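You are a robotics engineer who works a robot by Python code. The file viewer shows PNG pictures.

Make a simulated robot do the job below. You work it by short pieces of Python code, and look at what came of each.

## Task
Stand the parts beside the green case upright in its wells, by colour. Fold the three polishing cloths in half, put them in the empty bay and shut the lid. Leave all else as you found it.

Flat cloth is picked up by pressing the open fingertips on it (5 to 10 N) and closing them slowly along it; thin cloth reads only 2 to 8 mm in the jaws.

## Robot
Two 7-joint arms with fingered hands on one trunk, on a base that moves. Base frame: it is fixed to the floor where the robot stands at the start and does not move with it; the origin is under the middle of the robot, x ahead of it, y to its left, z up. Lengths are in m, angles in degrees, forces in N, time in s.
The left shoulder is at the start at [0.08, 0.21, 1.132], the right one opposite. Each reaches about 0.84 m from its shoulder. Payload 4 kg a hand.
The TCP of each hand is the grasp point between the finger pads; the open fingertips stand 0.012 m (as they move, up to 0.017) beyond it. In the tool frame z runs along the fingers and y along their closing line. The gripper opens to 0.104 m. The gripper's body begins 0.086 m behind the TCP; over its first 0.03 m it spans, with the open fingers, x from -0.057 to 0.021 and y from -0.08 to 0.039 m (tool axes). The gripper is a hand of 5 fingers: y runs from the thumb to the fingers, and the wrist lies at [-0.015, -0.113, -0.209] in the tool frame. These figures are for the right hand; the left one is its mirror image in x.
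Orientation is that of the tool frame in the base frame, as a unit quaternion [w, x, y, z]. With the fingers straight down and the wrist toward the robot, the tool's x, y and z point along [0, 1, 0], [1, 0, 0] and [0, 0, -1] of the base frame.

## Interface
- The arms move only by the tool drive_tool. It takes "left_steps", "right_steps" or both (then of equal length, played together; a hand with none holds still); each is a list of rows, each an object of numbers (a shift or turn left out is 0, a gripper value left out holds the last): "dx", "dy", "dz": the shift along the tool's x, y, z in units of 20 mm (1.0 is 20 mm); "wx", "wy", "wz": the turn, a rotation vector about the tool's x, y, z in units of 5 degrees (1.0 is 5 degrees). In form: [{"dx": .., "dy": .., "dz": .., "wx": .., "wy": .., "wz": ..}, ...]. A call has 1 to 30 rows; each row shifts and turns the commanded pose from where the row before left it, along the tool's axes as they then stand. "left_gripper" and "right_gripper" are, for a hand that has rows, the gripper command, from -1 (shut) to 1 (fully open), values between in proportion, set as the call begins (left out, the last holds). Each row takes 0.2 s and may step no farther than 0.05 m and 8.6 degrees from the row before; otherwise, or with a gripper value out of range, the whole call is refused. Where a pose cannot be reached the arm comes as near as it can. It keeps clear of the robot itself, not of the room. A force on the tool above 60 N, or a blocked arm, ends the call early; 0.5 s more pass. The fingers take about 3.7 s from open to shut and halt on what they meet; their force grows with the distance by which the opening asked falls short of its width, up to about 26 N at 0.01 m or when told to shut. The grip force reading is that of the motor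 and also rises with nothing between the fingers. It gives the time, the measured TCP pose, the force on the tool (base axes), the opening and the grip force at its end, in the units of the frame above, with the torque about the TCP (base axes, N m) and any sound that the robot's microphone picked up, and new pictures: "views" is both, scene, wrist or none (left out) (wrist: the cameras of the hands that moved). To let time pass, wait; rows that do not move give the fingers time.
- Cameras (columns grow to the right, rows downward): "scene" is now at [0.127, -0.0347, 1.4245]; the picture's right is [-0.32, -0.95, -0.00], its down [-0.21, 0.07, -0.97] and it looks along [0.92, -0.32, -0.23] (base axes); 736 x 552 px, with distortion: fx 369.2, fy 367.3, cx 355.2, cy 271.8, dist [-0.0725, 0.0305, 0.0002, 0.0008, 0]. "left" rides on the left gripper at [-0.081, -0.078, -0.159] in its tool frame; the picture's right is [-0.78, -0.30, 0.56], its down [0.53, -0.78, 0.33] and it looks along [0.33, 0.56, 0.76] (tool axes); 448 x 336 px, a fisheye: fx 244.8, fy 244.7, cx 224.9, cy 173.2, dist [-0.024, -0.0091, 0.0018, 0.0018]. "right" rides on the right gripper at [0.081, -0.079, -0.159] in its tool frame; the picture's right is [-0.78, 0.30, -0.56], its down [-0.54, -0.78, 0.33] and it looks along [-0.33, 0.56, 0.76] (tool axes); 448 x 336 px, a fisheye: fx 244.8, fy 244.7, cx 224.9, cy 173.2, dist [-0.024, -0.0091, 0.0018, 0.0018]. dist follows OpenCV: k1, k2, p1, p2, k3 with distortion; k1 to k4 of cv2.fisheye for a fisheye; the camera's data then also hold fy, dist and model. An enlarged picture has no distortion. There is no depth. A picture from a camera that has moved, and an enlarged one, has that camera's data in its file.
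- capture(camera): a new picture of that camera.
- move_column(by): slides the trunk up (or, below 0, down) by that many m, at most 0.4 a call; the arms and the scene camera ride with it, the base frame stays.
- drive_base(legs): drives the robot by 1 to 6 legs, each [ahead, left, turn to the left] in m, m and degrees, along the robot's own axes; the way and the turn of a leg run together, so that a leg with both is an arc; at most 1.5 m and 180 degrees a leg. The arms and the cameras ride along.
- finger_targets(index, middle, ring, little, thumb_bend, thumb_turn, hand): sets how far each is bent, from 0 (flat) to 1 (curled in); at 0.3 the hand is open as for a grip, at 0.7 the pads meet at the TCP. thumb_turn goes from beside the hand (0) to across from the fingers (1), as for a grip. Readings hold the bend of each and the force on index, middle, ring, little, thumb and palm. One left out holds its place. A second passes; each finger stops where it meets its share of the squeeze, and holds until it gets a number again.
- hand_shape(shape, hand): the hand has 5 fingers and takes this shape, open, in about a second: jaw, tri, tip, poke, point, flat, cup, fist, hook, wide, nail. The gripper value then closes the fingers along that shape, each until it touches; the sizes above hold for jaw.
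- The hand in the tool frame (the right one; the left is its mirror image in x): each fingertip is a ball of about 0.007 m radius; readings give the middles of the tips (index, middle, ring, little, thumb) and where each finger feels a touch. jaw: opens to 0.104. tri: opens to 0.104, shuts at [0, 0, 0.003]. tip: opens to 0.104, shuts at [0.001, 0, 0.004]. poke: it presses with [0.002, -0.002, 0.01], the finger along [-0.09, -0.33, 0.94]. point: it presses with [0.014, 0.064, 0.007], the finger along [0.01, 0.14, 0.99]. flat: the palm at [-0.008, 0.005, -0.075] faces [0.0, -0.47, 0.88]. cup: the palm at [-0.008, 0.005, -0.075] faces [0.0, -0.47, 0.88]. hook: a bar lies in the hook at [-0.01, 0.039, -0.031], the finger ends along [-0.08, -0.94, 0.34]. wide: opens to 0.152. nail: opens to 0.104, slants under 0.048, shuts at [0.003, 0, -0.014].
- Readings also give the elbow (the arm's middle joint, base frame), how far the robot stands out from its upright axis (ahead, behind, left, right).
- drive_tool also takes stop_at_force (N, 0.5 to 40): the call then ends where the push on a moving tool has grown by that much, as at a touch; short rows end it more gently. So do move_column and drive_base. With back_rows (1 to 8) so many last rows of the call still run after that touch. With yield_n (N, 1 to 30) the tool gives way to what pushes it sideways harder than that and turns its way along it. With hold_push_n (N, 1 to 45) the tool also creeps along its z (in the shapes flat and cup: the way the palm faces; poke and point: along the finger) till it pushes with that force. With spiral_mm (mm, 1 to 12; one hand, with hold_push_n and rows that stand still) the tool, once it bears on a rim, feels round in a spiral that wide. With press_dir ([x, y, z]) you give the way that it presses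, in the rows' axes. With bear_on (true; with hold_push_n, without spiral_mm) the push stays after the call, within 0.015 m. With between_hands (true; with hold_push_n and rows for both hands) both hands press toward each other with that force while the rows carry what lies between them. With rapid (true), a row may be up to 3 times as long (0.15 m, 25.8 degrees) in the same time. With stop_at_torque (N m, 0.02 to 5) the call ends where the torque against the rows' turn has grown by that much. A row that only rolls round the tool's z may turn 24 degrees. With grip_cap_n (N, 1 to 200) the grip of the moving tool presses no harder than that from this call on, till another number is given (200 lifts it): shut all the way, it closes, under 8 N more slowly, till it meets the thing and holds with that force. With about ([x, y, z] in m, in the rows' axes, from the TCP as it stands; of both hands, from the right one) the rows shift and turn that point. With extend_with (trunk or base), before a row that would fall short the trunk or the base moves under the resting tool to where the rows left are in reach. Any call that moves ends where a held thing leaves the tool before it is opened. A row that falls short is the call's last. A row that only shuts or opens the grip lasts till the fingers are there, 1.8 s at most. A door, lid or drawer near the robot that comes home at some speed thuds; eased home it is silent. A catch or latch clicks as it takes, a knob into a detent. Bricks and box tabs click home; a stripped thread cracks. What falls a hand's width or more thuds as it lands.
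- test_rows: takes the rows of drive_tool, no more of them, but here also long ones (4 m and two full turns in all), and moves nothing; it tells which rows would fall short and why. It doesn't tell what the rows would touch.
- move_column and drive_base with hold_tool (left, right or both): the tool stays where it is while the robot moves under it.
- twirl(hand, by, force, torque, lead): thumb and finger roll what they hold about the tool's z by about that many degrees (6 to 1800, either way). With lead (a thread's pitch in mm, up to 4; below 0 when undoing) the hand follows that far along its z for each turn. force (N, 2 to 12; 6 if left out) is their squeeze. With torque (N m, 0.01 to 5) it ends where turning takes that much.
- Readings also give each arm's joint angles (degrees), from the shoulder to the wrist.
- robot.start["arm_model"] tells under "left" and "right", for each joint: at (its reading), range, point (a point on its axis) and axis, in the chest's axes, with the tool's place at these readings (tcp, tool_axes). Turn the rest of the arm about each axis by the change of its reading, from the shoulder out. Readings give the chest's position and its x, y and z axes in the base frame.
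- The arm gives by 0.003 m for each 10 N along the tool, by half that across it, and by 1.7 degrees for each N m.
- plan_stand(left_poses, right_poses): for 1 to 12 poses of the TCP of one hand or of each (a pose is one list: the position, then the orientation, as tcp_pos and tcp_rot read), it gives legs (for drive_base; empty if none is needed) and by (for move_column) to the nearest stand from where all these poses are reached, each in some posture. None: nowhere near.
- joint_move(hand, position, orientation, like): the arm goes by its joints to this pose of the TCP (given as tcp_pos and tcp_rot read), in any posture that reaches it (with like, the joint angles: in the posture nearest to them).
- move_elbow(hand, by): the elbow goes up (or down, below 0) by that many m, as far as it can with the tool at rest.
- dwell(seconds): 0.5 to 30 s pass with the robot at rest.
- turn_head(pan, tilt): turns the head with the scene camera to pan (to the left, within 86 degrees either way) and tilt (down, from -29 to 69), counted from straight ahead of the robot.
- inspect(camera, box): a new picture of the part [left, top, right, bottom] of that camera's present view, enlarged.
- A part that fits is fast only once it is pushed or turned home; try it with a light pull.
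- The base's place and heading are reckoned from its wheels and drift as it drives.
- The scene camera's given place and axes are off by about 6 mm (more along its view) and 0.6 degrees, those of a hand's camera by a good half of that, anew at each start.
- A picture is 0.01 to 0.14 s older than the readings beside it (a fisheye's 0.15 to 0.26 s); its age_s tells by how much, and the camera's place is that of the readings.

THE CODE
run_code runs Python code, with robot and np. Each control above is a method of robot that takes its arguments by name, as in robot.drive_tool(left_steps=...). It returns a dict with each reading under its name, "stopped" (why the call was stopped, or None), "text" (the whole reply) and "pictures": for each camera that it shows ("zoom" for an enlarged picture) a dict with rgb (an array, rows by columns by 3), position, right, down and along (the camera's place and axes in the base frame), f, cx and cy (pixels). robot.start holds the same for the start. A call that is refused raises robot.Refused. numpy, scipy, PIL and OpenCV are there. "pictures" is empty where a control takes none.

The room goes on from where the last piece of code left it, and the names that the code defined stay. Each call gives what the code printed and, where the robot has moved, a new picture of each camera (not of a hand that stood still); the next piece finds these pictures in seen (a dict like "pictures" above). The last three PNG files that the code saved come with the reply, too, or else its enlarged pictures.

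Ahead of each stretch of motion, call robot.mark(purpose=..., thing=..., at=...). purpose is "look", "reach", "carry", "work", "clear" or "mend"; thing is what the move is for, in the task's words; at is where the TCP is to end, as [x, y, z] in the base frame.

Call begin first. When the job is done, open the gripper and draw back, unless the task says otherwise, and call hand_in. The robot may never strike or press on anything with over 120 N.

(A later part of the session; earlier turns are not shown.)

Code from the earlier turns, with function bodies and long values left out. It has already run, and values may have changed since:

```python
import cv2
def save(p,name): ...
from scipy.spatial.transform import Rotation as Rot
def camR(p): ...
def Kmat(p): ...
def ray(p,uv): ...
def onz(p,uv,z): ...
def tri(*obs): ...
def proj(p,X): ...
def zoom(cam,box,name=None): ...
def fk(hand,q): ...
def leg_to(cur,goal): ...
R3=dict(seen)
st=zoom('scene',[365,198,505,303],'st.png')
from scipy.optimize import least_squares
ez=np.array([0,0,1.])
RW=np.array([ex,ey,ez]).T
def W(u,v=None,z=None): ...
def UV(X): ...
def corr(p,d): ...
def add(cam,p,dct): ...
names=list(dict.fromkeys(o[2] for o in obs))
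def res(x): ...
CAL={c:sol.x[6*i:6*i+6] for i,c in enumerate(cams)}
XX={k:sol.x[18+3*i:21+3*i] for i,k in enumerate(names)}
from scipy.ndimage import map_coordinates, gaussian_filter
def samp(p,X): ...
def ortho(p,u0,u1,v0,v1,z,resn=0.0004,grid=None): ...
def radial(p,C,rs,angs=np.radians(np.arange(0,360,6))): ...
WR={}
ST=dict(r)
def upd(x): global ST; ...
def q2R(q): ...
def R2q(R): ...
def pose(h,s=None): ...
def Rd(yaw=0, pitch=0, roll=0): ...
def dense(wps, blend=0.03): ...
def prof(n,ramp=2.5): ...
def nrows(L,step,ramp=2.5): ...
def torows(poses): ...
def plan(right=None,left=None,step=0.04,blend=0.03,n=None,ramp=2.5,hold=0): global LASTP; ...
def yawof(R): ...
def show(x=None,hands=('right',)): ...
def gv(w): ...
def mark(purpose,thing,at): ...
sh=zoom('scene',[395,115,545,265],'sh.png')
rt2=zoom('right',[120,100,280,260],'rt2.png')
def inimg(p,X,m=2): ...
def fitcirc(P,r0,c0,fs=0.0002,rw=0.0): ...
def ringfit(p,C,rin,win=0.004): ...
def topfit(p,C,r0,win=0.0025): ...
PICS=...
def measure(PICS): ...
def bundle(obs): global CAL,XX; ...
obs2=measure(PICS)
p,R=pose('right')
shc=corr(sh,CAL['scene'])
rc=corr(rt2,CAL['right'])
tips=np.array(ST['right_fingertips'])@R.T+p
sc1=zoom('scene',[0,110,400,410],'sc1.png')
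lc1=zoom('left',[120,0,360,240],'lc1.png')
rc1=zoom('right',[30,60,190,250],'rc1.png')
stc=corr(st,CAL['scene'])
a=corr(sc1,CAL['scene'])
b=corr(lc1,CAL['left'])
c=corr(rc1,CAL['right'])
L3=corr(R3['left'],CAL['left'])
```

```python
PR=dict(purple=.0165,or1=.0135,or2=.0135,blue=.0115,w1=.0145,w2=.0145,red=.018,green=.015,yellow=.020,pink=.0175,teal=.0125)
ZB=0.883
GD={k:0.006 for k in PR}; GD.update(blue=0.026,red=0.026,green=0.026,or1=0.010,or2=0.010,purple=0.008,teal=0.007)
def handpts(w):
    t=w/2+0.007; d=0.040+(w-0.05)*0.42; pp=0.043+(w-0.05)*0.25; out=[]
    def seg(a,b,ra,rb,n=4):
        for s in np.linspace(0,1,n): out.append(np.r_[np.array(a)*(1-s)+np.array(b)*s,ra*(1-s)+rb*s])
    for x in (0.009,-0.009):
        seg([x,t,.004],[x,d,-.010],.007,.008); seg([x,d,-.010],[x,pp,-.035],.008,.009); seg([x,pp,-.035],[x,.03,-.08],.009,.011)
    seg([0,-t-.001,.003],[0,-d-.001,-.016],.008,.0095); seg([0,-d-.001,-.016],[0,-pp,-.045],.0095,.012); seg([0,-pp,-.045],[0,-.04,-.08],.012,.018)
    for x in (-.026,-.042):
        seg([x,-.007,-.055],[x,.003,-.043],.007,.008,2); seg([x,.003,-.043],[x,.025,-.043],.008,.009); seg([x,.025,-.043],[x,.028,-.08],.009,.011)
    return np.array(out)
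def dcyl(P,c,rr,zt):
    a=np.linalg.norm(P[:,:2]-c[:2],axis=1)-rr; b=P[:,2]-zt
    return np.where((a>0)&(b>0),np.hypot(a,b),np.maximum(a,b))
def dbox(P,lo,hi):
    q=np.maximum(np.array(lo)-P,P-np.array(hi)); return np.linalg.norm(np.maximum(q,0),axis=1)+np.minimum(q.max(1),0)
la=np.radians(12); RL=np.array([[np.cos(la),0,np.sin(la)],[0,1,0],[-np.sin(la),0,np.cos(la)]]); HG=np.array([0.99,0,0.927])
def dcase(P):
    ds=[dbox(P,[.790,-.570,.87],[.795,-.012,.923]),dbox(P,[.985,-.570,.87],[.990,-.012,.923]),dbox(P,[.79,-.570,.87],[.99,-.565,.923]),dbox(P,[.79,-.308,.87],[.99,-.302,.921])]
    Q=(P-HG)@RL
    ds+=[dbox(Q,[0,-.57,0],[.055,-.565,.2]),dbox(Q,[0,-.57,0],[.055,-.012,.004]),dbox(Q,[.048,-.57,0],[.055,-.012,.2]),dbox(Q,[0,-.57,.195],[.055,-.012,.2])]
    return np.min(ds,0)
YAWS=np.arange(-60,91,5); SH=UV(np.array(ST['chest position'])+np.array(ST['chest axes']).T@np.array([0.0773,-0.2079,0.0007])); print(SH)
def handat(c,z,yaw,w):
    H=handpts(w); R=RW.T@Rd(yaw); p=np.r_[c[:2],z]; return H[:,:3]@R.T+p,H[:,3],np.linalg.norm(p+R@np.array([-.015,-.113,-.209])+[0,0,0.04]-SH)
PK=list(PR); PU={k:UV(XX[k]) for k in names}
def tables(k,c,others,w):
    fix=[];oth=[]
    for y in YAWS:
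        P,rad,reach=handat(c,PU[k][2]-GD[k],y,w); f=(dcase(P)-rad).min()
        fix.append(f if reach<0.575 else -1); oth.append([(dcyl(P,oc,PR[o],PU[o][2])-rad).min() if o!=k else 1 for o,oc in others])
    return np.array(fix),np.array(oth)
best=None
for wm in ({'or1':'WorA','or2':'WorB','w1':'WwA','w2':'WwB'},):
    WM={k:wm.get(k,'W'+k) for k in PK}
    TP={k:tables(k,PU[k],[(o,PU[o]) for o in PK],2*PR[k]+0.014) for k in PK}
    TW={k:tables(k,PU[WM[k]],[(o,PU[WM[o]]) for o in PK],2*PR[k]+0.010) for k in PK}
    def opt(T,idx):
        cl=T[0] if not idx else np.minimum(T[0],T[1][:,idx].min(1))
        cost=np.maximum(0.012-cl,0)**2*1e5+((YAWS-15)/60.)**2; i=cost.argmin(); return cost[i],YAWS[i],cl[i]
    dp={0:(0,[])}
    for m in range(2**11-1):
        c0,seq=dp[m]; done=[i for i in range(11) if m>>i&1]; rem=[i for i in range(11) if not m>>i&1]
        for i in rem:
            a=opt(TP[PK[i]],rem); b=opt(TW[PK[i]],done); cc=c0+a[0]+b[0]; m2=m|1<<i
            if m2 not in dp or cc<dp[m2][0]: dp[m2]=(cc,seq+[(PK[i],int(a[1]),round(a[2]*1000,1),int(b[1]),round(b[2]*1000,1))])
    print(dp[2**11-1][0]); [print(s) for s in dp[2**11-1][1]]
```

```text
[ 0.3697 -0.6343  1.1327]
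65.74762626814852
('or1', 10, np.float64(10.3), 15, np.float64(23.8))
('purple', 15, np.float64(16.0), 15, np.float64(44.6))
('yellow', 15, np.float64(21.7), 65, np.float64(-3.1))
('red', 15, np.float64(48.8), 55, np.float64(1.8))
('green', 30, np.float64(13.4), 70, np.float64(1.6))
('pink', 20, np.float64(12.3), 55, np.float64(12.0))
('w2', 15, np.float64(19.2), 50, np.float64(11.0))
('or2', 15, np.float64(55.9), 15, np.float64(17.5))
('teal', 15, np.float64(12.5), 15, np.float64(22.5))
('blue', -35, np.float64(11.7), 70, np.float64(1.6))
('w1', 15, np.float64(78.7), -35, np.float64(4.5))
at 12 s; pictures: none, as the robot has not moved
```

```python
def handat(c,z,yaw,w,roll=0):
    H=handpts(w); R=RW.T@Rd(yaw,0,roll); p=np.r_[c[:2],z]-R@np.array([0,0,0.004])-[0,0,0.004]
    return H[:,:3]@R.T+p,H[:,3],np.linalg.norm(p+R@np.array([-.015,-.113,-.209])+[0,0,0.04]-SH)
def tables(k,c,others,w,roll):
    fix=[];oth=[]
    for y in YAWS:
        P,rad,reach=handat(c,PU[k][2]-GD[k],y,w,roll); f=(dcase(P)-rad).min()
        fix.append(f if reach<0.578 else -1); oth.append([(dcyl(P,oc,PR[o],PU[o][2])-rad).min() if o!=k else 1 for o,oc in others])
    return np.array(fix),np.array(oth)
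ROLLS=(0,-10)
def search(wm,rem0=None):
    WM={k:wm.get(k,'W'+k) for k in PK}
    TP={(k,ro):tables(k,PU[k],[(o,PU[o]) for o in PK],2*PR[k]+0.014,ro) for k in PK for ro in ROLLS}
    TW={(k,ro):tables(k,PU[WM[k]],[(o,PU[WM[o]]) for o in PK],2*PR[k]+0.008,ro) for k in PK for ro in ROLLS}
    def opt(T,idx):
        cl=T[0] if not idx else np.minimum(T[0],T[1][:,idx].min(1))
        cost=np.maximum(0.012-cl,0)**2*1e5+((YAWS-20)/70.)**2; i=cost.argmin(); return cost[i],YAWS[i],cl[i]
    m0=0 if rem0 is None else sum(1<<i for i in range(11) if PK[i] not in rem0)
    dp={m0:(0,[])}
    for m in range(2**11-1):
        if m not in dp: continue
        c0,seq=dp[m]; done=[i for i in range(11) if m>>i&1]; rem=[i for i in range(11) if not m>>i&1]
        for i in rem:
          for ro in ROLLS:
            a=opt(TP[PK[i],ro],rem); b=opt(TW[PK[i],ro],done); cc=c0+a[0]+b[0]+0.5*(ro!=0); m2=m|1<<i
            if m2 not in dp or cc<dp[m2][0]: dp[m2]=(cc,seq+[(PK[i],WM[PK[i]],ro,int(a[1]),float(round(a[2]*1000,1)),int(b[1]),float(round(b[2]*1000,1)))])
    return dp[2**11-1]
for o in (('WorA','WorB'),('WorB','WorA')):
  for w in (('WwA','WwB'),('WwB','WwA')):
    c,seq=search(dict(or1=o[0],or2=o[1],w1=w[0],w2=w[1])); print(c); [print('  ',s) for s in seq]
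```

```text
32.261213918533976
   ('or1', 'WorA', 0, 50, 11.2, 20, 23.1)
   ('purple', 'Wpurple', 0, 20, 15.9, 20, 45.5)
   ('teal', 'Wteal', 0, 15, 12.5, 20, 20.5)
   ('blue', 'Wblue', -10, 50, 11.7, 75, 5.0)
   ('yellow', 'Wyellow', -10, 20, 13.0, 85, 8.5)
   ('green', 'Wgreen', -10, 40, 13.6, 90, 3.9)
   ('red', 'Wred', -10, 20, 45.9, 60, 3.0)
   ('pink', 'Wpink', 0, 20, 12.3, 55, 12.5)
   ('w2', 'WwB', 0, 20, 33.9, 50, 11.6)
   ('or2', 'WorB', 0, 20, 55.7, 20, 17.9)
   ('w1', 'WwA', 0, 20, 75.6, -35, 4.9)
32.25745509959479
   ('or1', 'WorA', 0, 50, 11.2, 20, 23.1)
   ('purple', 'Wpurple', 0, 20, 15.9, 20, 45.5)
   ('teal', 'Wteal', 0, 15, 12.5, 20, 20.5)
   ('blue', 'Wblue', -10, 50, 11.7, 75, 5.0)
   ('yellow', 'Wyellow', -10, 20, 13.0, 85, 8.5)
   ('green', 'Wgreen', -10, 40, 13.6, 90, 3.9)
   ('pink', 'Wpink', 0, 20, 12.3, 55, 12.5)
   ('w1', 'WwB', 0, 20, 28.8, 50, 11.6)
   ('or2', 'WorB', 0, 20, 71.5, 20, 17.9)
   ('red', 'Wred', -10, 20, 45.9, 60, 3.0)
   ('w2', 'WwA', 0, 20, 128.6, -35, 4.9)
32.53340047353741
   ('or2', 'WorA', 0, 45, 12.3, 20, 23.3)
   ('yellow', 'Wyellow', -10, 20, 13.0, 85, 8.5)
   ('red', 'Wred', -10, 20, 45.9, 60, 3.0)
   ('pink', 'Wpink', 0, 50, 11.5, 55, 12.5)
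   ('w2', 'WwB', 0, 20, 15.9, 50, 11.6)
   ('or1', 'WorB', 0, 50, 11.2, 20, 17.7)
   ('purple', 'Wpurple', 0, 20, 15.9, 30, 13.3)
   ('teal', 'Wteal', 0, 15, 12.5, 20, 20.5)
   ('blue', 'Wblue', -10, 50, 11.7, 75, 5.0)
   ('green', 'Wgreen', -10, 20, 13.8, 90, 3.9)
   ('w1', 'WwA', 0, 20, 75.6, -35, 4.9)
32.703011977922685
   ('purple', 'Wpurple', 0, -30, 14.1, 20, 45.5)
   ('teal', 'Wteal', 0, 15, 12.5, 20, 20.5)
   ('blue', 'Wblue', -10, 50, 11.7, 75, 5.0)
   ('yellow', 'Wyellow', -10, 20, 13.0, 85, 8.5)
   ('green', 'Wgreen', -10, 40, 13.6, 90, 3.9)
   ('or2', 'WorA', 0, 20, 21.0, 20, 23.3)
   ('pink', 'Wpink', 0, -10, 13.4, 55, 12.5)
   ('w1', 'WwB', 0, 20, 22.8, 50, 11.6)
   ('or1', 'WorB', 0, 20, 33.2, 20, 17.7)
   ('red', 'Wred', -10, 20, 45.9, 60, 3.0)
   ('w2', 'WwA', 0, 20, 128.6, -35, 4.9)
at 12 s; pictures: none, as the robot has not moved
```

```python
WM=dict(or2='WorA',or1='WorB',w2='WwB',w1='WwA'); WM={k:WM.get(k,'W'+k) for k in PK}
NAME=dict(purple='purple pins jar',or1='orange plug',or2='orange plug',blue='blue lock bottle',w1='white bush',w2='white bush',red='red fuel bottle',green='green paint bottle',yellow='yellow grease jar',pink='pink gel jar',teal='teal valves jar')
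def gpose(k,yaw,roll=0):
    R=Rd(yaw,0,roll); c=XX[k].copy(); c[2]-=GD[k]+0.004; return c-R@np.array([0,0,0.004]),R
def drv(pl,**kw):
    x=upd(robot.drive_tool(**pl,**kw)); return x
k='or2'; p,R=gpose(k,45)
mark('reach',NAME[k],p)
x=drv(plan(right=[(p+[0,0,0.04],R),(p,R)],step=0.036,blend=0.02),right_gripper=gv(2*PR[k]+0.014)); show()
print('err',(pose('right')[0]-p)*1000)
def around(cam,X,half,name=None):
    pc=robot.capture(camera=cam)['pictures'][cam]; q=corr(pc,CAL[cam]); uv=proj(q,X)[0]; H,Wd=pc['rgb'].shape[:2]
    hx=half*(4/3 if cam=='scene' else 1); cx=np.clip(uv[0],hx,Wd-hx); cy=np.clip(uv[1],half,H-half)
    return corr(zoom(cam,[cx-hx,cy-half,cx+hx,cy+half],name),CAL[cam])
a=around('scene',p,46,'a.png'); b=around('right',p-[0,0,0.01],55,'b.png')
```

```text
t 14.2 stopped None
right uvz [ 0.8595 -0.7076  0.9521] yaw 44.9 zaxis [-0.0004 -0.002  -1.    ] F [0.2 1.2 1.3] open 0.0391 grip 0.0 ff [0.0, 0.0, 0.1, 0.1, 0.0, 0.1] elbow [ 0.5187 -0.8871  1.059 ] q [55.8, 77.6, -66.5, 75.9, 89.4, -76.5, -29.5]
EXTRA ["right joints allow a turn about the tool's z of: [190.0, -70.0]"]
err [ 0.3144 -0.9937 -0.0528]
at 14 s; pictures: scene, right, a.png, b.png
```

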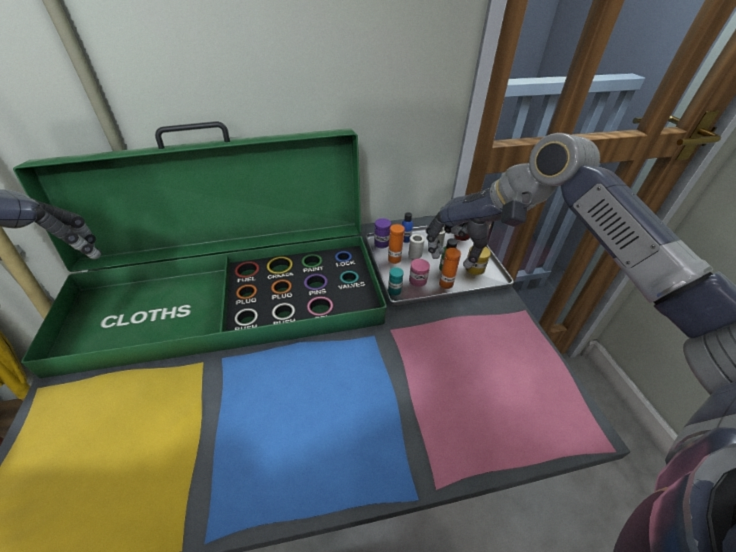

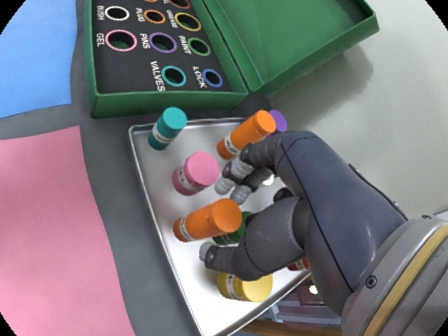

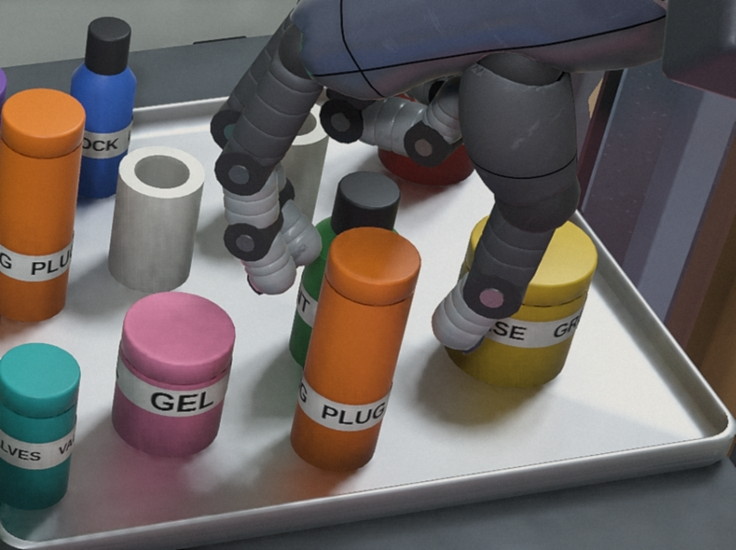

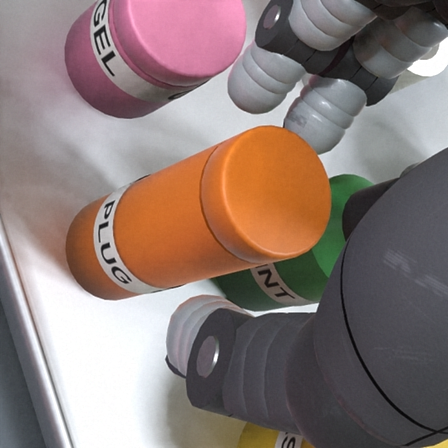

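```python
x=drv({'right_steps':[{'dx':0.0}]},right_gripper=-1,grip_cap_n=12); show(); print(x['right_fingertips'])
a=around('scene',p,46,'a.png'); b=around('right',p-[0,0,0.01],55,'b.png')
```

```text
t 15.9 stopped None
right uvz [ 0.8595 -0.7074  0.9524] yaw 44.9 zaxis [-0.0004 -0.002  -1.    ] F [0.2 1.1 1.5] open 0.0195 grip 12.3 ff [5.8, 5.0, 0.0, 0.1, 9.9, 0.0] elbow [ 0.5187 -0.8871  1.06  ] q [55.8, 77.6, -66.5, 75.9, 89.4, -76.5, -29.4]
EXTRA ['left_mean force: [2.58, 0.69, 0.08]', 'right_mean force: [0.56, 1.01, 1.41]', 'right_touch: [[0.0079, 0.0132, 0.0039], [-0.0061, 0.0122, 0.0037], -, -, [0.001, -0.0118, 0.0031]]', "right joints allow a turn about the tool's z of: [190.0, -70.0]"]
[[0.0094, 0.018, 0.0037], [-0.0093, 0.0147, 0.0039], [-0.0241, -0.0069, -0.0599], [-0.0359, -0.0072, -0.0658], [0.0006, -0.0169, 0.0024]]
at 16 s; pictures: scene, right, a.png, b.png
```

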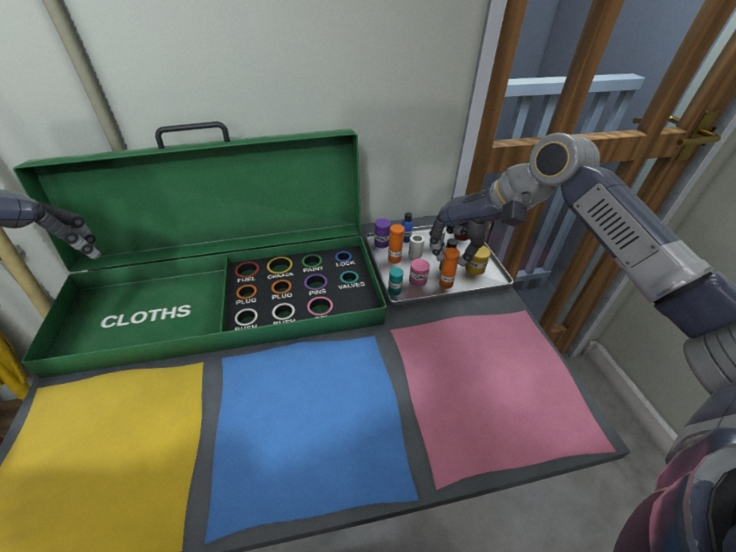

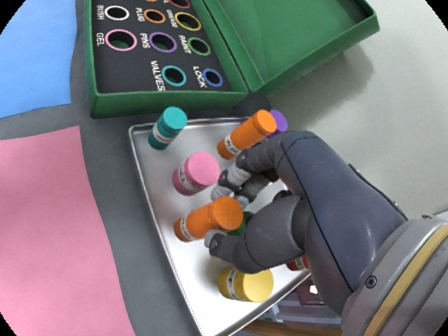

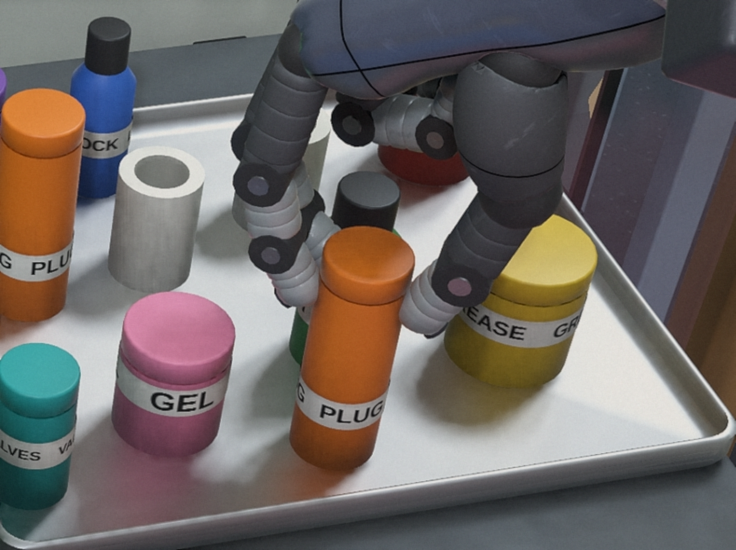

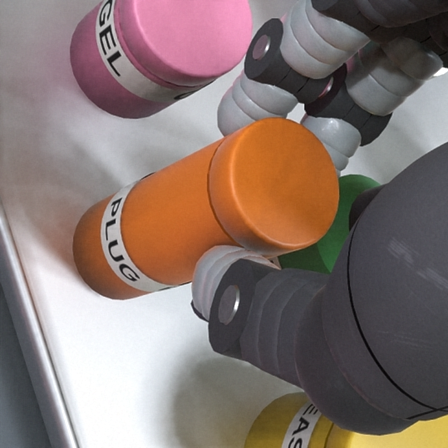

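```python
ZF=0.9006
def ingrip(k):
    global HELD
    p,R=pose('right'); B=XX[k].copy(); B[2]=ZB; HELD=dict(k=k,b=R.T@(B-p),a=R.T@ez)
def tcp_for(B,R): return B-R@HELD['b']
def carry(k,yaw,roll=0,zclear=0.945,gap=0.006):
    p0,R0=pose('right'); R=Rd(yaw,0,roll); B0=p0+R0@HELD['b']; T=XX[WM[k]].copy()
    up=B0.copy(); up[2]=zclear+0.008; ov=T.copy(); ov[2]=zclear+0.008; T[2]=ZF+gap
    mark('carry',NAME[k],tcp_for(np.r_[T[:2],ZB],R))
    return plan(right=[(tcp_for(up,R0),R0),(tcp_for(ov,R),R),(tcp_for(T,R),R)],step=0.04,blend=0.028)
ingrip('or2'); print(HELD)
pl=carry('or2',20); print(len(pl['right_steps']),robot.test_rows(**pl)['text'].split('\n')[0])
x=drv(pl); show()
def cylpts(p,B,a,rr,h):
    # silhouette samples: both sides and the near half of the bottom edge; returns points and outward points
    o=np.array(p['position']); d=o-B; d-=a*(d@a); D=np.linalg.norm(d); d/=D; s=np.cross(a,d); al=np.arccos(rr/D); P=[];N=[]
    for sg in (1,-1):
        n=np.cos(al)*d+sg*np.sin(al)*s
        for t in np.linspace(0.003,h,16): P.append(B+a*t+rr*n); N.append(B+a*t+(rr+0.001)*n)
    for t in np.linspace(-al*0.9,al*0.9,25):
        n=np.cos(t)*d+np.sin(t)*s; P.append(B+rr*n); N.append(B+(rr+0.001)*n)
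    return np.array(P),np.array(N)
def pixsamp(p,uv):
    im=np.asarray(p['rgb']).astype(float); return np.stack([map_coordinates(im[...,c],[uv[...,1],uv[...,0]],order=1,mode='nearest') for c in range(3)],-1)
def localfix(q,nm=''):
    ds=[]
    for w in names:
        if w[0]=='W' and inimg(q,[XX[w]],m=-10)[0]:
            C,rr,n=ringfit(q,XX[w],WR[w],win=0.003)
            if C is not None and n>=30 and abs(rr-WR[w]-0.0017)<0.0004: ds.append(np.r_[C-XX[w],n])
    if not ds: print(nm,'no rings'); return q
    ds=np.array(ds); d=np.average(ds[:,:3],axis=0,weights=ds[:,3]**2); print(nm,'rings',len(ds),'offset mm',UV(d)[:2]*1000,'spread',ds[:,:2].std(0)*1000)
    q=dict(q); q['position']=np.array(q['position'])-d; return q
RV=dict(purple=.0163,or1=.0133,or2=.0133,blue=.0113,w1=.0145,w2=.0145,red=.0178,green=.0148,yellow=.0197,pink=.0173,teal=.0123)
def cylfit(pics,B0,a0,rr,h):
    def unpack(x): a=a0+np.r_[x[3:5],0]; return B0+x[:3],a/np.linalg.norm(a),rr+x[5]
    x=np.zeros(6)
    for win in (0.0035,0.0025,0.0012,0.0008):
        B,a,r_=unpack(x); E=[]
        for p in pics:
            P,N=cylpts(p,B,a,r_,h); u=proj(p,P); sc=p['f']/((B-p['position'])@np.array(p['along']))
            t=np.vstack([np.gradient(u[:16],axis=0),np.gradient(u[16:32],axis=0),np.gradient(u[32:],axis=0)]); n=np.c_[t[:,1],-t[:,0]]; n/=np.linalg.norm(n,axis=1)[:,None]
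            n*=np.sign(((proj(p,N)-u)*n).sum(1))[:,None]
            ss=np.arange(-win*sc-2,win*sc+2,0.25); pr=gaussian_filter(pixsamp(p,u[:,None]+n[:,None]*ss[None,:,None]),(0,3,0),mode='nearest')
            g=np.linalg.norm(np.gradient(pr,axis=1),axis=-1); g=np.minimum(g,g.max(1,keepdims=True))*np.exp(-0.5*(ss/(win*sc))**2); i=g.argmax(1)
            ok=(g.max(1)>1.5)&inimg(p,P)&(i>3)&(i<len(ss)-4); E.append((u+n*ss[i][:,None],n,ok,sc))
        def f(x):
            B,a,r_=unpack(x); out=[x[:2]/0.003,[x[2]/0.002],x[3:5]/0.04,[x[5]/0.0002]]
            for p,(e,n,ok,sc) in zip(pics,E): out.append((((proj(p,cylpts(p,B,a,r_,h)[0])-e)*n).sum(1)/sc/0.0002)[ok])
            return np.concatenate(out)
        s=least_squares(f,x,loss='cauchy',f_scale=win/0.0008,x_scale=[1e-3]*3+[0.02]*2+[1e-4]); x=s.x
    B,a,r_=unpack(x); ims=[]
    for p in pics:
        im=np.ascontiguousarray(p['rgb']).copy()
        for u in proj(p,cylpts(p,B,a,r_,h)[0]): cv2.circle(im,(int(round(u[0])),int(round(u[1]))),1,(0,255,0) ,-1)
        if im.shape[1]>550: im=cv2.resize(im[:,93:643],(448,448))
        ims.append(im)
    save(np.hstack(ims),'fit.png'); print('inliers',(np.abs(s.fun[6:])<1.5).sum(),'of',len(s.fun)-6,'r %.1f'%(r_*1000))
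    return B,a
def look(k,cs=('scene','left','right')):
    p,R=pose('right'); B=p+R@HELD['b']; a=R@HELD['a']; c=B+[0,0,0.008]
    pics=[localfix(around(cam,c,{'scene':40,'left':38,'right':58}[cam]),cam) for cam in cs]
    h=min(XX[k][2]-ZB-GD[k]-0.006,0.05)
    B2,a2=cylfit(pics,B,a,RV[k],h); HELD['b']=R.T@(B2-p); HELD['a']=R.T@a2
    print('moved from guess',UV(B2-B)*1000,'bottom-well mm',UV(B2-XX[WM[k]])*1000,'tilt deg',np.degrees(UV(a2)[:2])); return B2,a2
B,a=look('or2')
```

```text
{'k': 'or2', 'b': array([0.0009, 0.0002, 0.0694]), 'a': array([-0.0011, -0.0017, -1.    ])}
15 every row is in reach
t 19.4 stopped None
right uvz [ 0.8966 -0.3384  0.9762] yaw 20.2 zaxis [ 0.0027  0.001  -1.    ] F [1.3 1.  0.3] open 0.0195 grip 12.1 ff [6.6, 5.3, 0.1, 0.0, 10.7, 0.1] elbow [ 0.6686 -0.6644  1.145 ] q [1.9, 93.0, -82.5, 63.3, 63.9, -70.2, 44.5]
EXTRA ['right_touch: [[0.008, 0.014, 0.0041], [-0.0048, 0.0115, 0.0043], -, -, [0.0024, -0.0121, 0.0032]]', "right joints allow a turn about the tool's z of: [80.0, -80.0]"]
scene rings 6 offset mm [-0.0859 -0.149 ] spread [0.0393 0.0428]
left rings 5 offset mm [0.3948 0.9083] spread [0.1153 0.059 ]
right rings 3 offset mm [0.8702 0.559 ] spread [0.0524 0.0476]
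inliers 146 of 170 r 13.6
moved from guess [0.0003 0.0442 1.5703] bottom-well mm [0.0977 0.8324 7.7633] tilt deg [0.0208 1.1057]
at 19 s; pictures: scene, right, fit.png
```

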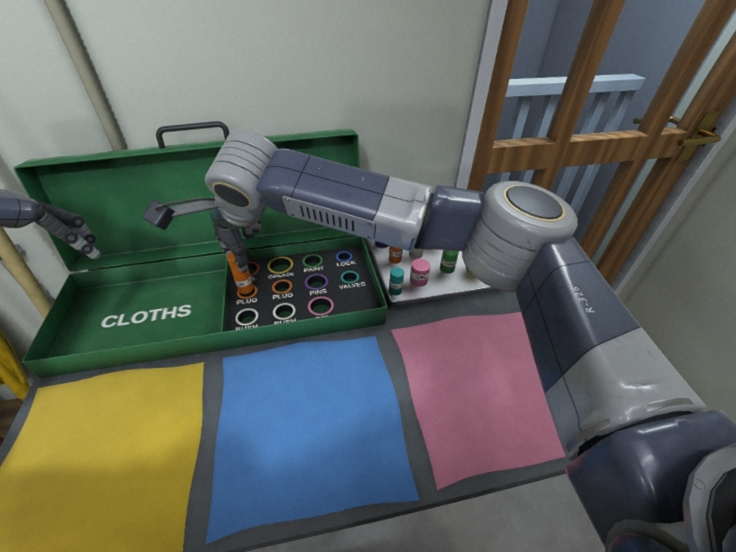

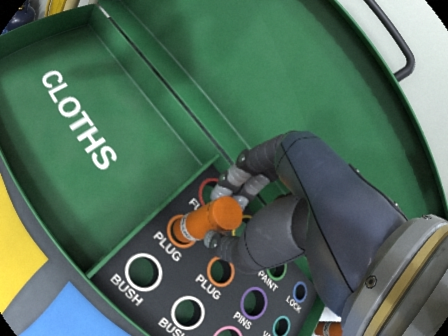

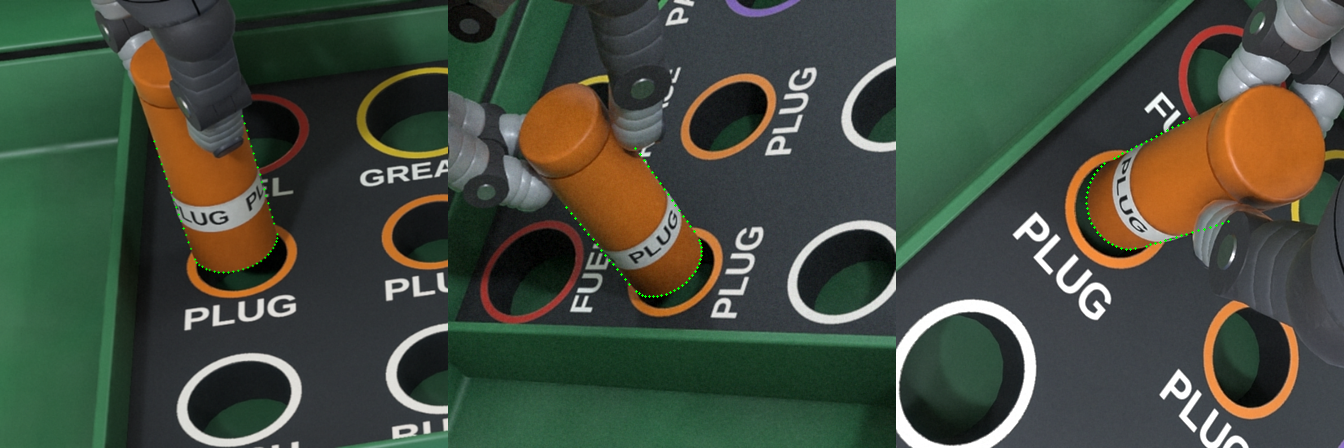

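```python
def shifts(h,ds):
    R=pose(h)[1]; return [dict(zip(('dx','dy','dz'),[float(v) for v in R.T@np.array(d)/0.02])) for d in ds]
def insert(k,zend=0.8815,gain=1.0):
    p,R=pose('right'); B=p+R@HELD['b']; a=R@HELD['a']; T=XX[WM[k]]
    c=(T-B)*gain; c[2]=0; tot=B[2]-zend; slow=0.0045; n=int(np.ceil((tot-slow-0.001)/0.0045))
    ds=[c+[0,0,-0.001]]+[np.array([0,0,-(tot-slow-0.001)/n])]*n+[np.array([0,0,-slow/3])]*3
    x=drv({'right_steps':shifts('right',ds)},stop_at_force=6); show()
    p2,R2=pose('right'); B2=p2+R2@HELD['b']; print('went',UV(p2-p)*1000,'bottom-well',UV(B2-T)*1000); return x
x=insert('or2')
p,R=pose('right'); B=p+R@HELD['b']
a=around('scene',B+[0,0,0.03],40,'a.png')
```

```text
t 21.7 stopped None
right uvz [ 0.8966 -0.3391  0.9516] yaw 20.2 zaxis [ 0.0053  0.0019 -1.    ] F [-0.6  1.2  3.7] open 0.0198 grip 12.2 ff [6.7, 5.6, 0.1, 0.0, 11.5, 0.1] elbow [ 0.6683 -0.6666  1.13  ] q [2.2, 90.1, -83.5, 64.0, 61.3, -68.2, 45.5]
EXTRA ['right_touch: [[0.0078, 0.0144, 0.0035], [-0.0051, 0.0107, 0.0037], -, -, [0.0021, -0.0119, 0.0025]]', "right joints allow a turn about the tool's z of: [80.0, -80.0]"]
went [  0.0173  -0.6322 -24.6   ] bottom-well [  0.2952   0.2661 -16.8353]
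at 22 s; pictures: scene, right, a.png
```

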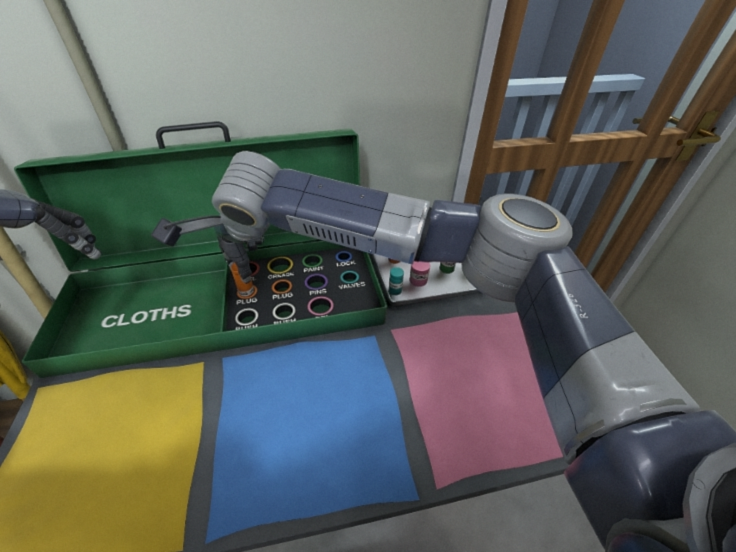

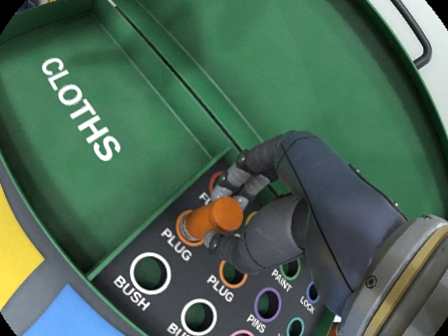

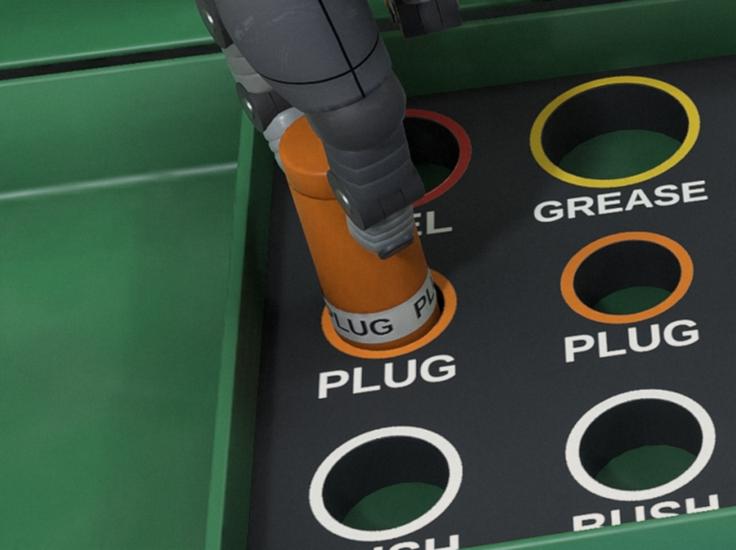

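```python
DONE=[]
def release(k,extra=0.006):
    mark('clear',NAME[k],pose('right')[0])
    x=drv({'right_steps':[{'dx':0.0}]},right_gripper=gv(2*PR[k]+extra)); DONE.append(k); print('released',ST['right_opening'],ST['right_finger forces'])
def reach(k,yaw,roll=0,split=False,ztrav=1.0):
    p,R=gpose(k,yaw,roll); p0,R0=pose('right'); up=p0.copy(); up[2]=ztrav; ov=p.copy(); ov[2]=ztrav
    if split:
        mid=p0+[0,0,0.025]; drv(plan(right=[(mid,R0)],n=2,ramp=1))
    mark('reach',NAME[k],p)
    pl=plan(right=[(up,R0),(ov,R),(p,R)],step=0.04,blend=0.025); t=robot.test_rows(**pl)['text'].split('\n')[0]; print(len(pl['right_steps']),t)
    assert t.startswith('every')
    x=drv(pl,right_gripper=gv(2*PR[k]+0.013)); show(); e=UV(pose('right')[0]-p)*1000; print('err',e); return e
def close(k,cap=12):
    x=drv({'right_steps':[{'dx':0.0}]},right_gripper=-1,grip_cap_n=cap); show(); ingrip(k); print(x['right_fingertips'])
release('or2')
e=reach('yellow',20,-10)
p=pose('right')[0]
a=around('scene',p,46,'a.png'); b=around('right',p-[0,0,0.01],55,'b.png')
```

```text
released 0.0338 [0.1, 0.0, 0.0, 0.0, 0.0, 0.1]
17 every row is in reach
t 28.5 stopped None
right uvz [ 0.8879 -0.781   0.9205] yaw 19.9 zaxis [ 0.0569 -0.1607 -0.9854] F [0.2 0.7 0.3] open 0.0515 grip 0.1 ff [0.0, 0.1, 0.0, 0.0, 0.0, 0.0] elbow [ 0.4951 -0.9042  1.077 ] q [61.4, 80.0, -78.2, 80.0, 71.1, -62.1, -5.2]
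EXTRA ["right joints allow a turn about the tool's z of: [160.0, -90.0]"]
err [-2.0584 -1.2543 -1.663 ]
at 29 s; pictures: scene, right, a.png, b.png
```

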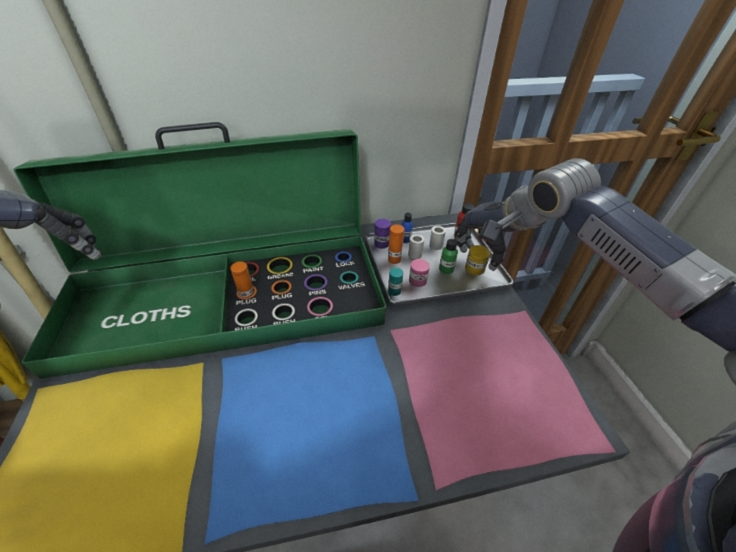

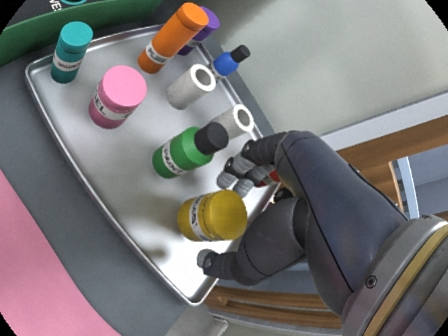

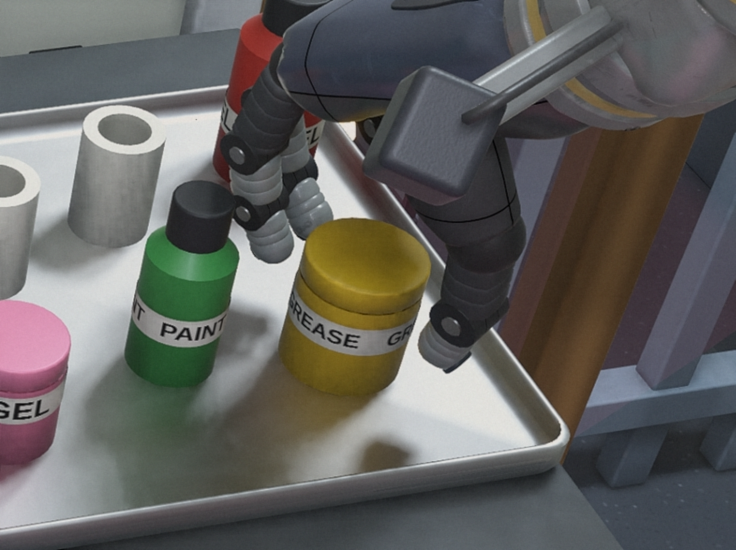

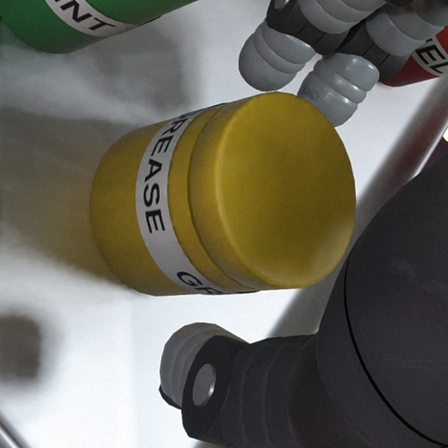

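```python
CMD={h:pose(h) for h in ('left','right')}
def integ(P,rows):
    p,R=P; p=p.copy()
    for r_ in rows:
        p=p+R@np.array([r_.get(a,0) for a in('dx','dy','dz')])*0.02; R=R@Rot.from_rotvec(np.radians(5*np.array([r_.get(a,0) for a in('wx','wy','wz')],float))).as_matrix()
    return p,R
def drv(pl,free=False,**kw):
    x=upd(robot.drive_tool(**pl,**kw))
    for h in ('left','right'):
        if h+'_steps' not in pl: continue
        if x['stopped'] or 'hold_push_n' in kw or 'yield_n' in kw: CMD[h]=pose(h); continue
        p,R=integ(CMD[h],pl[h+'_steps']); pm,Rm=pose(h); w=Rot.from_matrix(R.T@Rm).as_rotvec()
        if free:
            print(h,'meas-cmd mm',(UV(pm-p)*1000).round(1),'deg',np.degrees(w).round(2))
            g=0.5 if np.linalg.norm(pm-p)<0.003 else 1; p=p+g*(pm-p); R=R@Rot.from_rotvec(g*w).as_matrix()
        CMD[h]=(p,R)
    return x
def plan(right=None,left=None,step=0.04,blend=0.03,n=None,ramp=2.5,hold=0):
    fs={h:dense([CMD[h]]+[(np.array(p,float),R) for p,R in w],blend) for h,w in (('right',right),('left',left)) if w}
    n=n or nrows(max(L for f,L in fs.values()),step,ramp); out={}; global LASTP; LASTP={}
    for h,(f,L) in fs.items():
        ps=[CMD[h]]+[f(s*L) for s in prof(n,ramp)]; LASTP[h]=ps; out[h+'_steps']=torows(ps)+[{'dx':0.0}]*hold
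    return out
def reach(k,yaw,roll=0,split=False,ztrav=1.0):
    global GP
    p,R=gpose(k,yaw,roll); GP=p; p0,R0=CMD['right']; up=p0.copy(); up[2]=ztrav; ov=p.copy(); ov[2]=ztrav
    if split: drv(plan(right=[(p0+[0,0,0.025],R0)],n=2,ramp=1))
    mark('reach',NAME[k],p)
    pl=plan(right=[(up,R0),(ov,R),(p,R)],step=0.04,blend=0.025); t=robot.test_rows(**pl)['text'].split('\n')[0]; print(len(pl['right_steps']),t)
    assert t.startswith('every')
    x=drv(pl,free=True,right_gripper=gv(2*PR[k]+0.013)); show(); e=UV(pose('right')[0]-p)*1000; print('err',e); return e
def close(k,cap=12):
    e=GP-pose('right')[0]
    rows=shifts('right',[e,[0,0,0]]) if np.linalg.norm(e)>0.0015 else [{'dx':0.0}]
    x=drv({'right_steps':rows},right_gripper=-1,grip_cap_n=cap)
    if min(ST['right_finger forces'][i] for i in (0,1,4))<2.5: x=drv({'right_steps':[{'dx':0.0}]*2})
    show(); ingrip(k); print(x['right_fingertips'])
    assert min(ST['right_finger forces'][i] for i in (0,1,4))>2
def gocarry(k,yaw,roll=0,**kw):
    pl=carry(k,yaw,roll,**kw); t=robot.test_rows(**pl)['text'].split('\n')[0]; print(len(pl['right_steps']),t); assert t.startswith('every')
    drv(pl,free=True); show(); assert not ST['stopped']; return look(k)
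GP=gpose('yellow',20,-10)[0]
close('yellow')
B,a=gocarry('yellow',85,-10,zclear=0.96)
```

```text
t 30.3 stopped None
right uvz [ 0.8904 -0.7801  0.922 ] yaw 19.9 zaxis [ 0.056  -0.1625 -0.9851] F [-0.6  0.4 -0.5] open 0.036 grip 9.3 ff [3.3, 2.7, 0.1, 0.0, 6.1, 0.1] elbow [ 0.497  -0.9035  1.077 ] q [60.8, 80.2, -78.1, 79.5, 71.2, -62.2, -5.2]
EXTRA ['left_mean force: [1.29, 1.38, -0.47]', 'right_mean force: [-0.34, 0.68, -0.48]', 'right_touch: [[0.0073, 0.02, 0.0048], [-0.0058, 0.0184, 0.0037], -, -, [0.0013, -0.019, 0.0018]]', "right joints allow a turn about the tool's z of: [160.0, -90.0]"]
[[0.0089, 0.0256, 0.0044], [-0.0093, 0.0244, 0.0033], [-0.0253, -0.007, -0.0595], [-0.0365, -0.0086, -0.0658], [0.0002, -0.0249, 0.0021]]
16 every row is in reach
right meas-cmd mm [ 1.4 -0.1 -2. ] deg [0.17 0.09 0.16]
t 34.7 stopped None
right uvz [ 0.9591 -0.4006  0.9436] yaw 84.8 zaxis [ 0.1712 -0.0179 -0.9851] F [-0.7  1.6  1.2] open 0.0344 grip 11.8 ff [5.4, 4.6, 0.0, 0.1, 10.5, 0.0] elbow [ 0.6679 -0.6625  1.107 ] q [1.8, 86.7, -68.3, 30.3, 96.9, -70.9, -64.2]
EXTRA ['right_touch: [[0.0074, 0.0201, 0.0049], [-0.0069, 0.0178, 0.0035], -, -, [0.0013, -0.0191, 0.0031]]', "right joints allow a turn about the tool's z of: [150.0, -10.0]"]
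scene rings 6 offset mm [ 0.2499 -0.2117] spread [0.0418 0.0305]
left rings 6 offset mm [0.1429 0.4178] spread [0.0571 0.039 ]
right rings 2 offset mm [0.9255 0.1637] spread [0.0237 0.0204]
inliers 118 of 147 r 20.1
moved from guess [ 0.5288 -0.0158  1.4411] bottom-well mm [ 1.863  -0.1863  5.425 ] tilt deg [-2.6686  1.2416]
at 35 s; pictures: scene, right, fit.png
```

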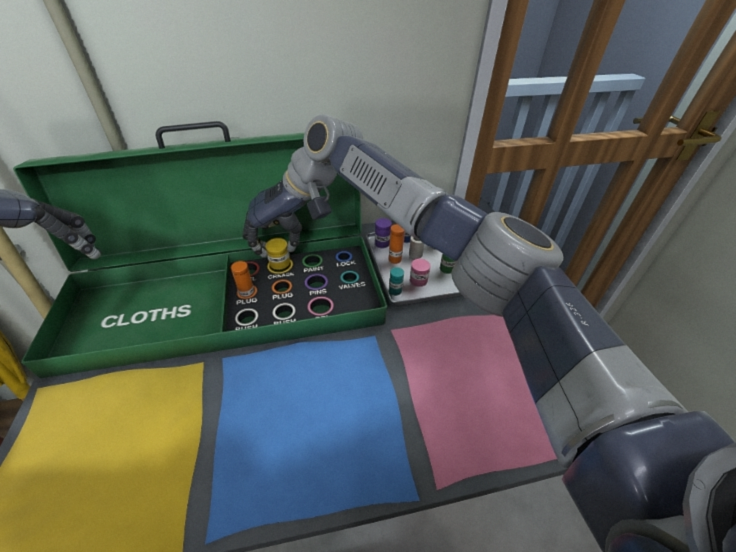

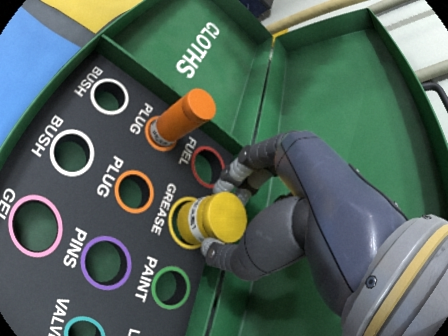

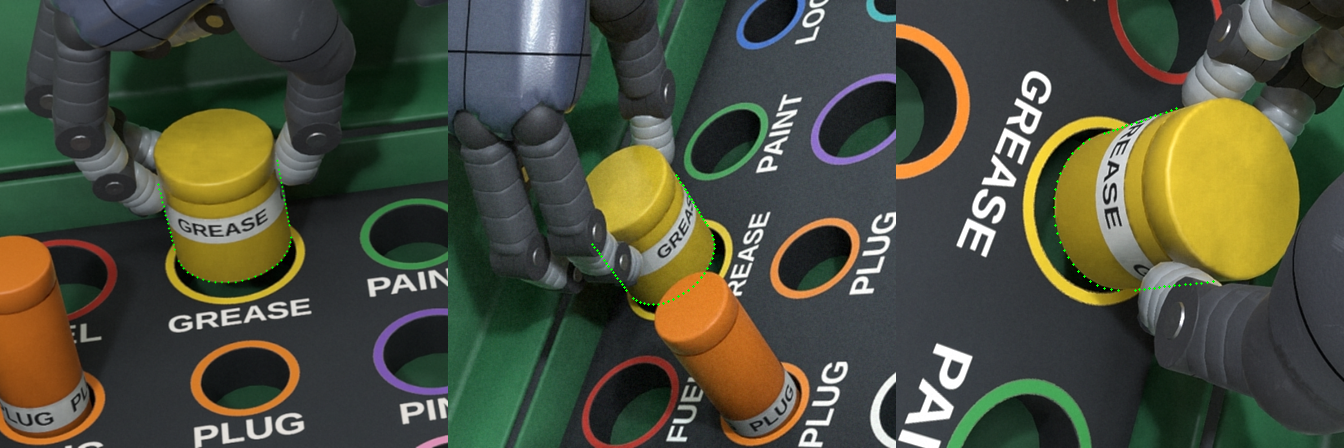

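```python
def insert(k,zend=0.8830,frac=0.7):
    p,R=pose('right'); B=p+R@HELD['b']; a=R@HELD['a']; T=XX[WM[k]]
    w=np.cross(a,ez)*frac
    if np.linalg.norm(w)<np.radians(0.8): w=0*w
    dR=Rot.from_rotvec(w).as_matrix(); R1=dR@R; a1=dR@a
    B1=np.r_[T[:2]-a1[:2]*0.004,B[2]-0.0005]; p1=B1-R1@HELD['b']
    pc,Rc=CMD['right']; P=[(pc,Rc),(pc+p1-p,dR@Rc)]
    if np.linalg.norm(p1-p)>0.0015: P.append((P[-1][0]+[0,0,-0.001],P[-1][1]))
    tot=B[2]-zend+(P[-1][0][2]-pc[2]-(p1-p)[2])-0.0005; slow=0.004; n=int(np.ceil((tot-slow)/0.0048))
    for d in [(tot-slow)/n]*n+[slow/2]*2: P.append((P[-1][0]+[0,0,-d],P[-1][1]))
    x=drv({'right_steps':torows(P)},stop_at_force=6); show()
    p2,R2=pose('right'); B2=p2+R2@HELD['b']; print('went',UV(p2-p)*1000,'bottom-well',UV(B2-T)*1000); return B2[2]-ZF
d=insert('yellow',frac=0.6)
p,R=pose('right'); B=p+R@HELD['b']
a=around('scene',B+[0,0,0.03],40,'a.png')
```

```text
t 36.4 stopped None
right uvz [ 0.9579 -0.4012  0.9216] yaw 84.8 zaxis [ 0.1463 -0.0112 -0.9892] F [-0.2  0.6  3.4] open 0.0332 grip 12.0 ff [5.5, 5.5, 0.0, 0.0, 10.4, 0.1] elbow [ 0.6674 -0.6584  1.096 ] q [0.9, 84.6, -67.5, 28.0, 96.8, -70.7, -66.1]
EXTRA ['right_touch: [[0.0078, 0.0193, 0.0042], [-0.0061, 0.0191, 0.0035], -, -, [0.0, -0.0201, 0.0028]]', "right joints allow a turn about the tool's z of: [150.0, -10.0]"]
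went [ -1.1874  -0.5386 -22.    ] bottom-well [ -0.271   -0.4642 -16.583 ]
at 36 s; pictures: scene, right, a.png
```

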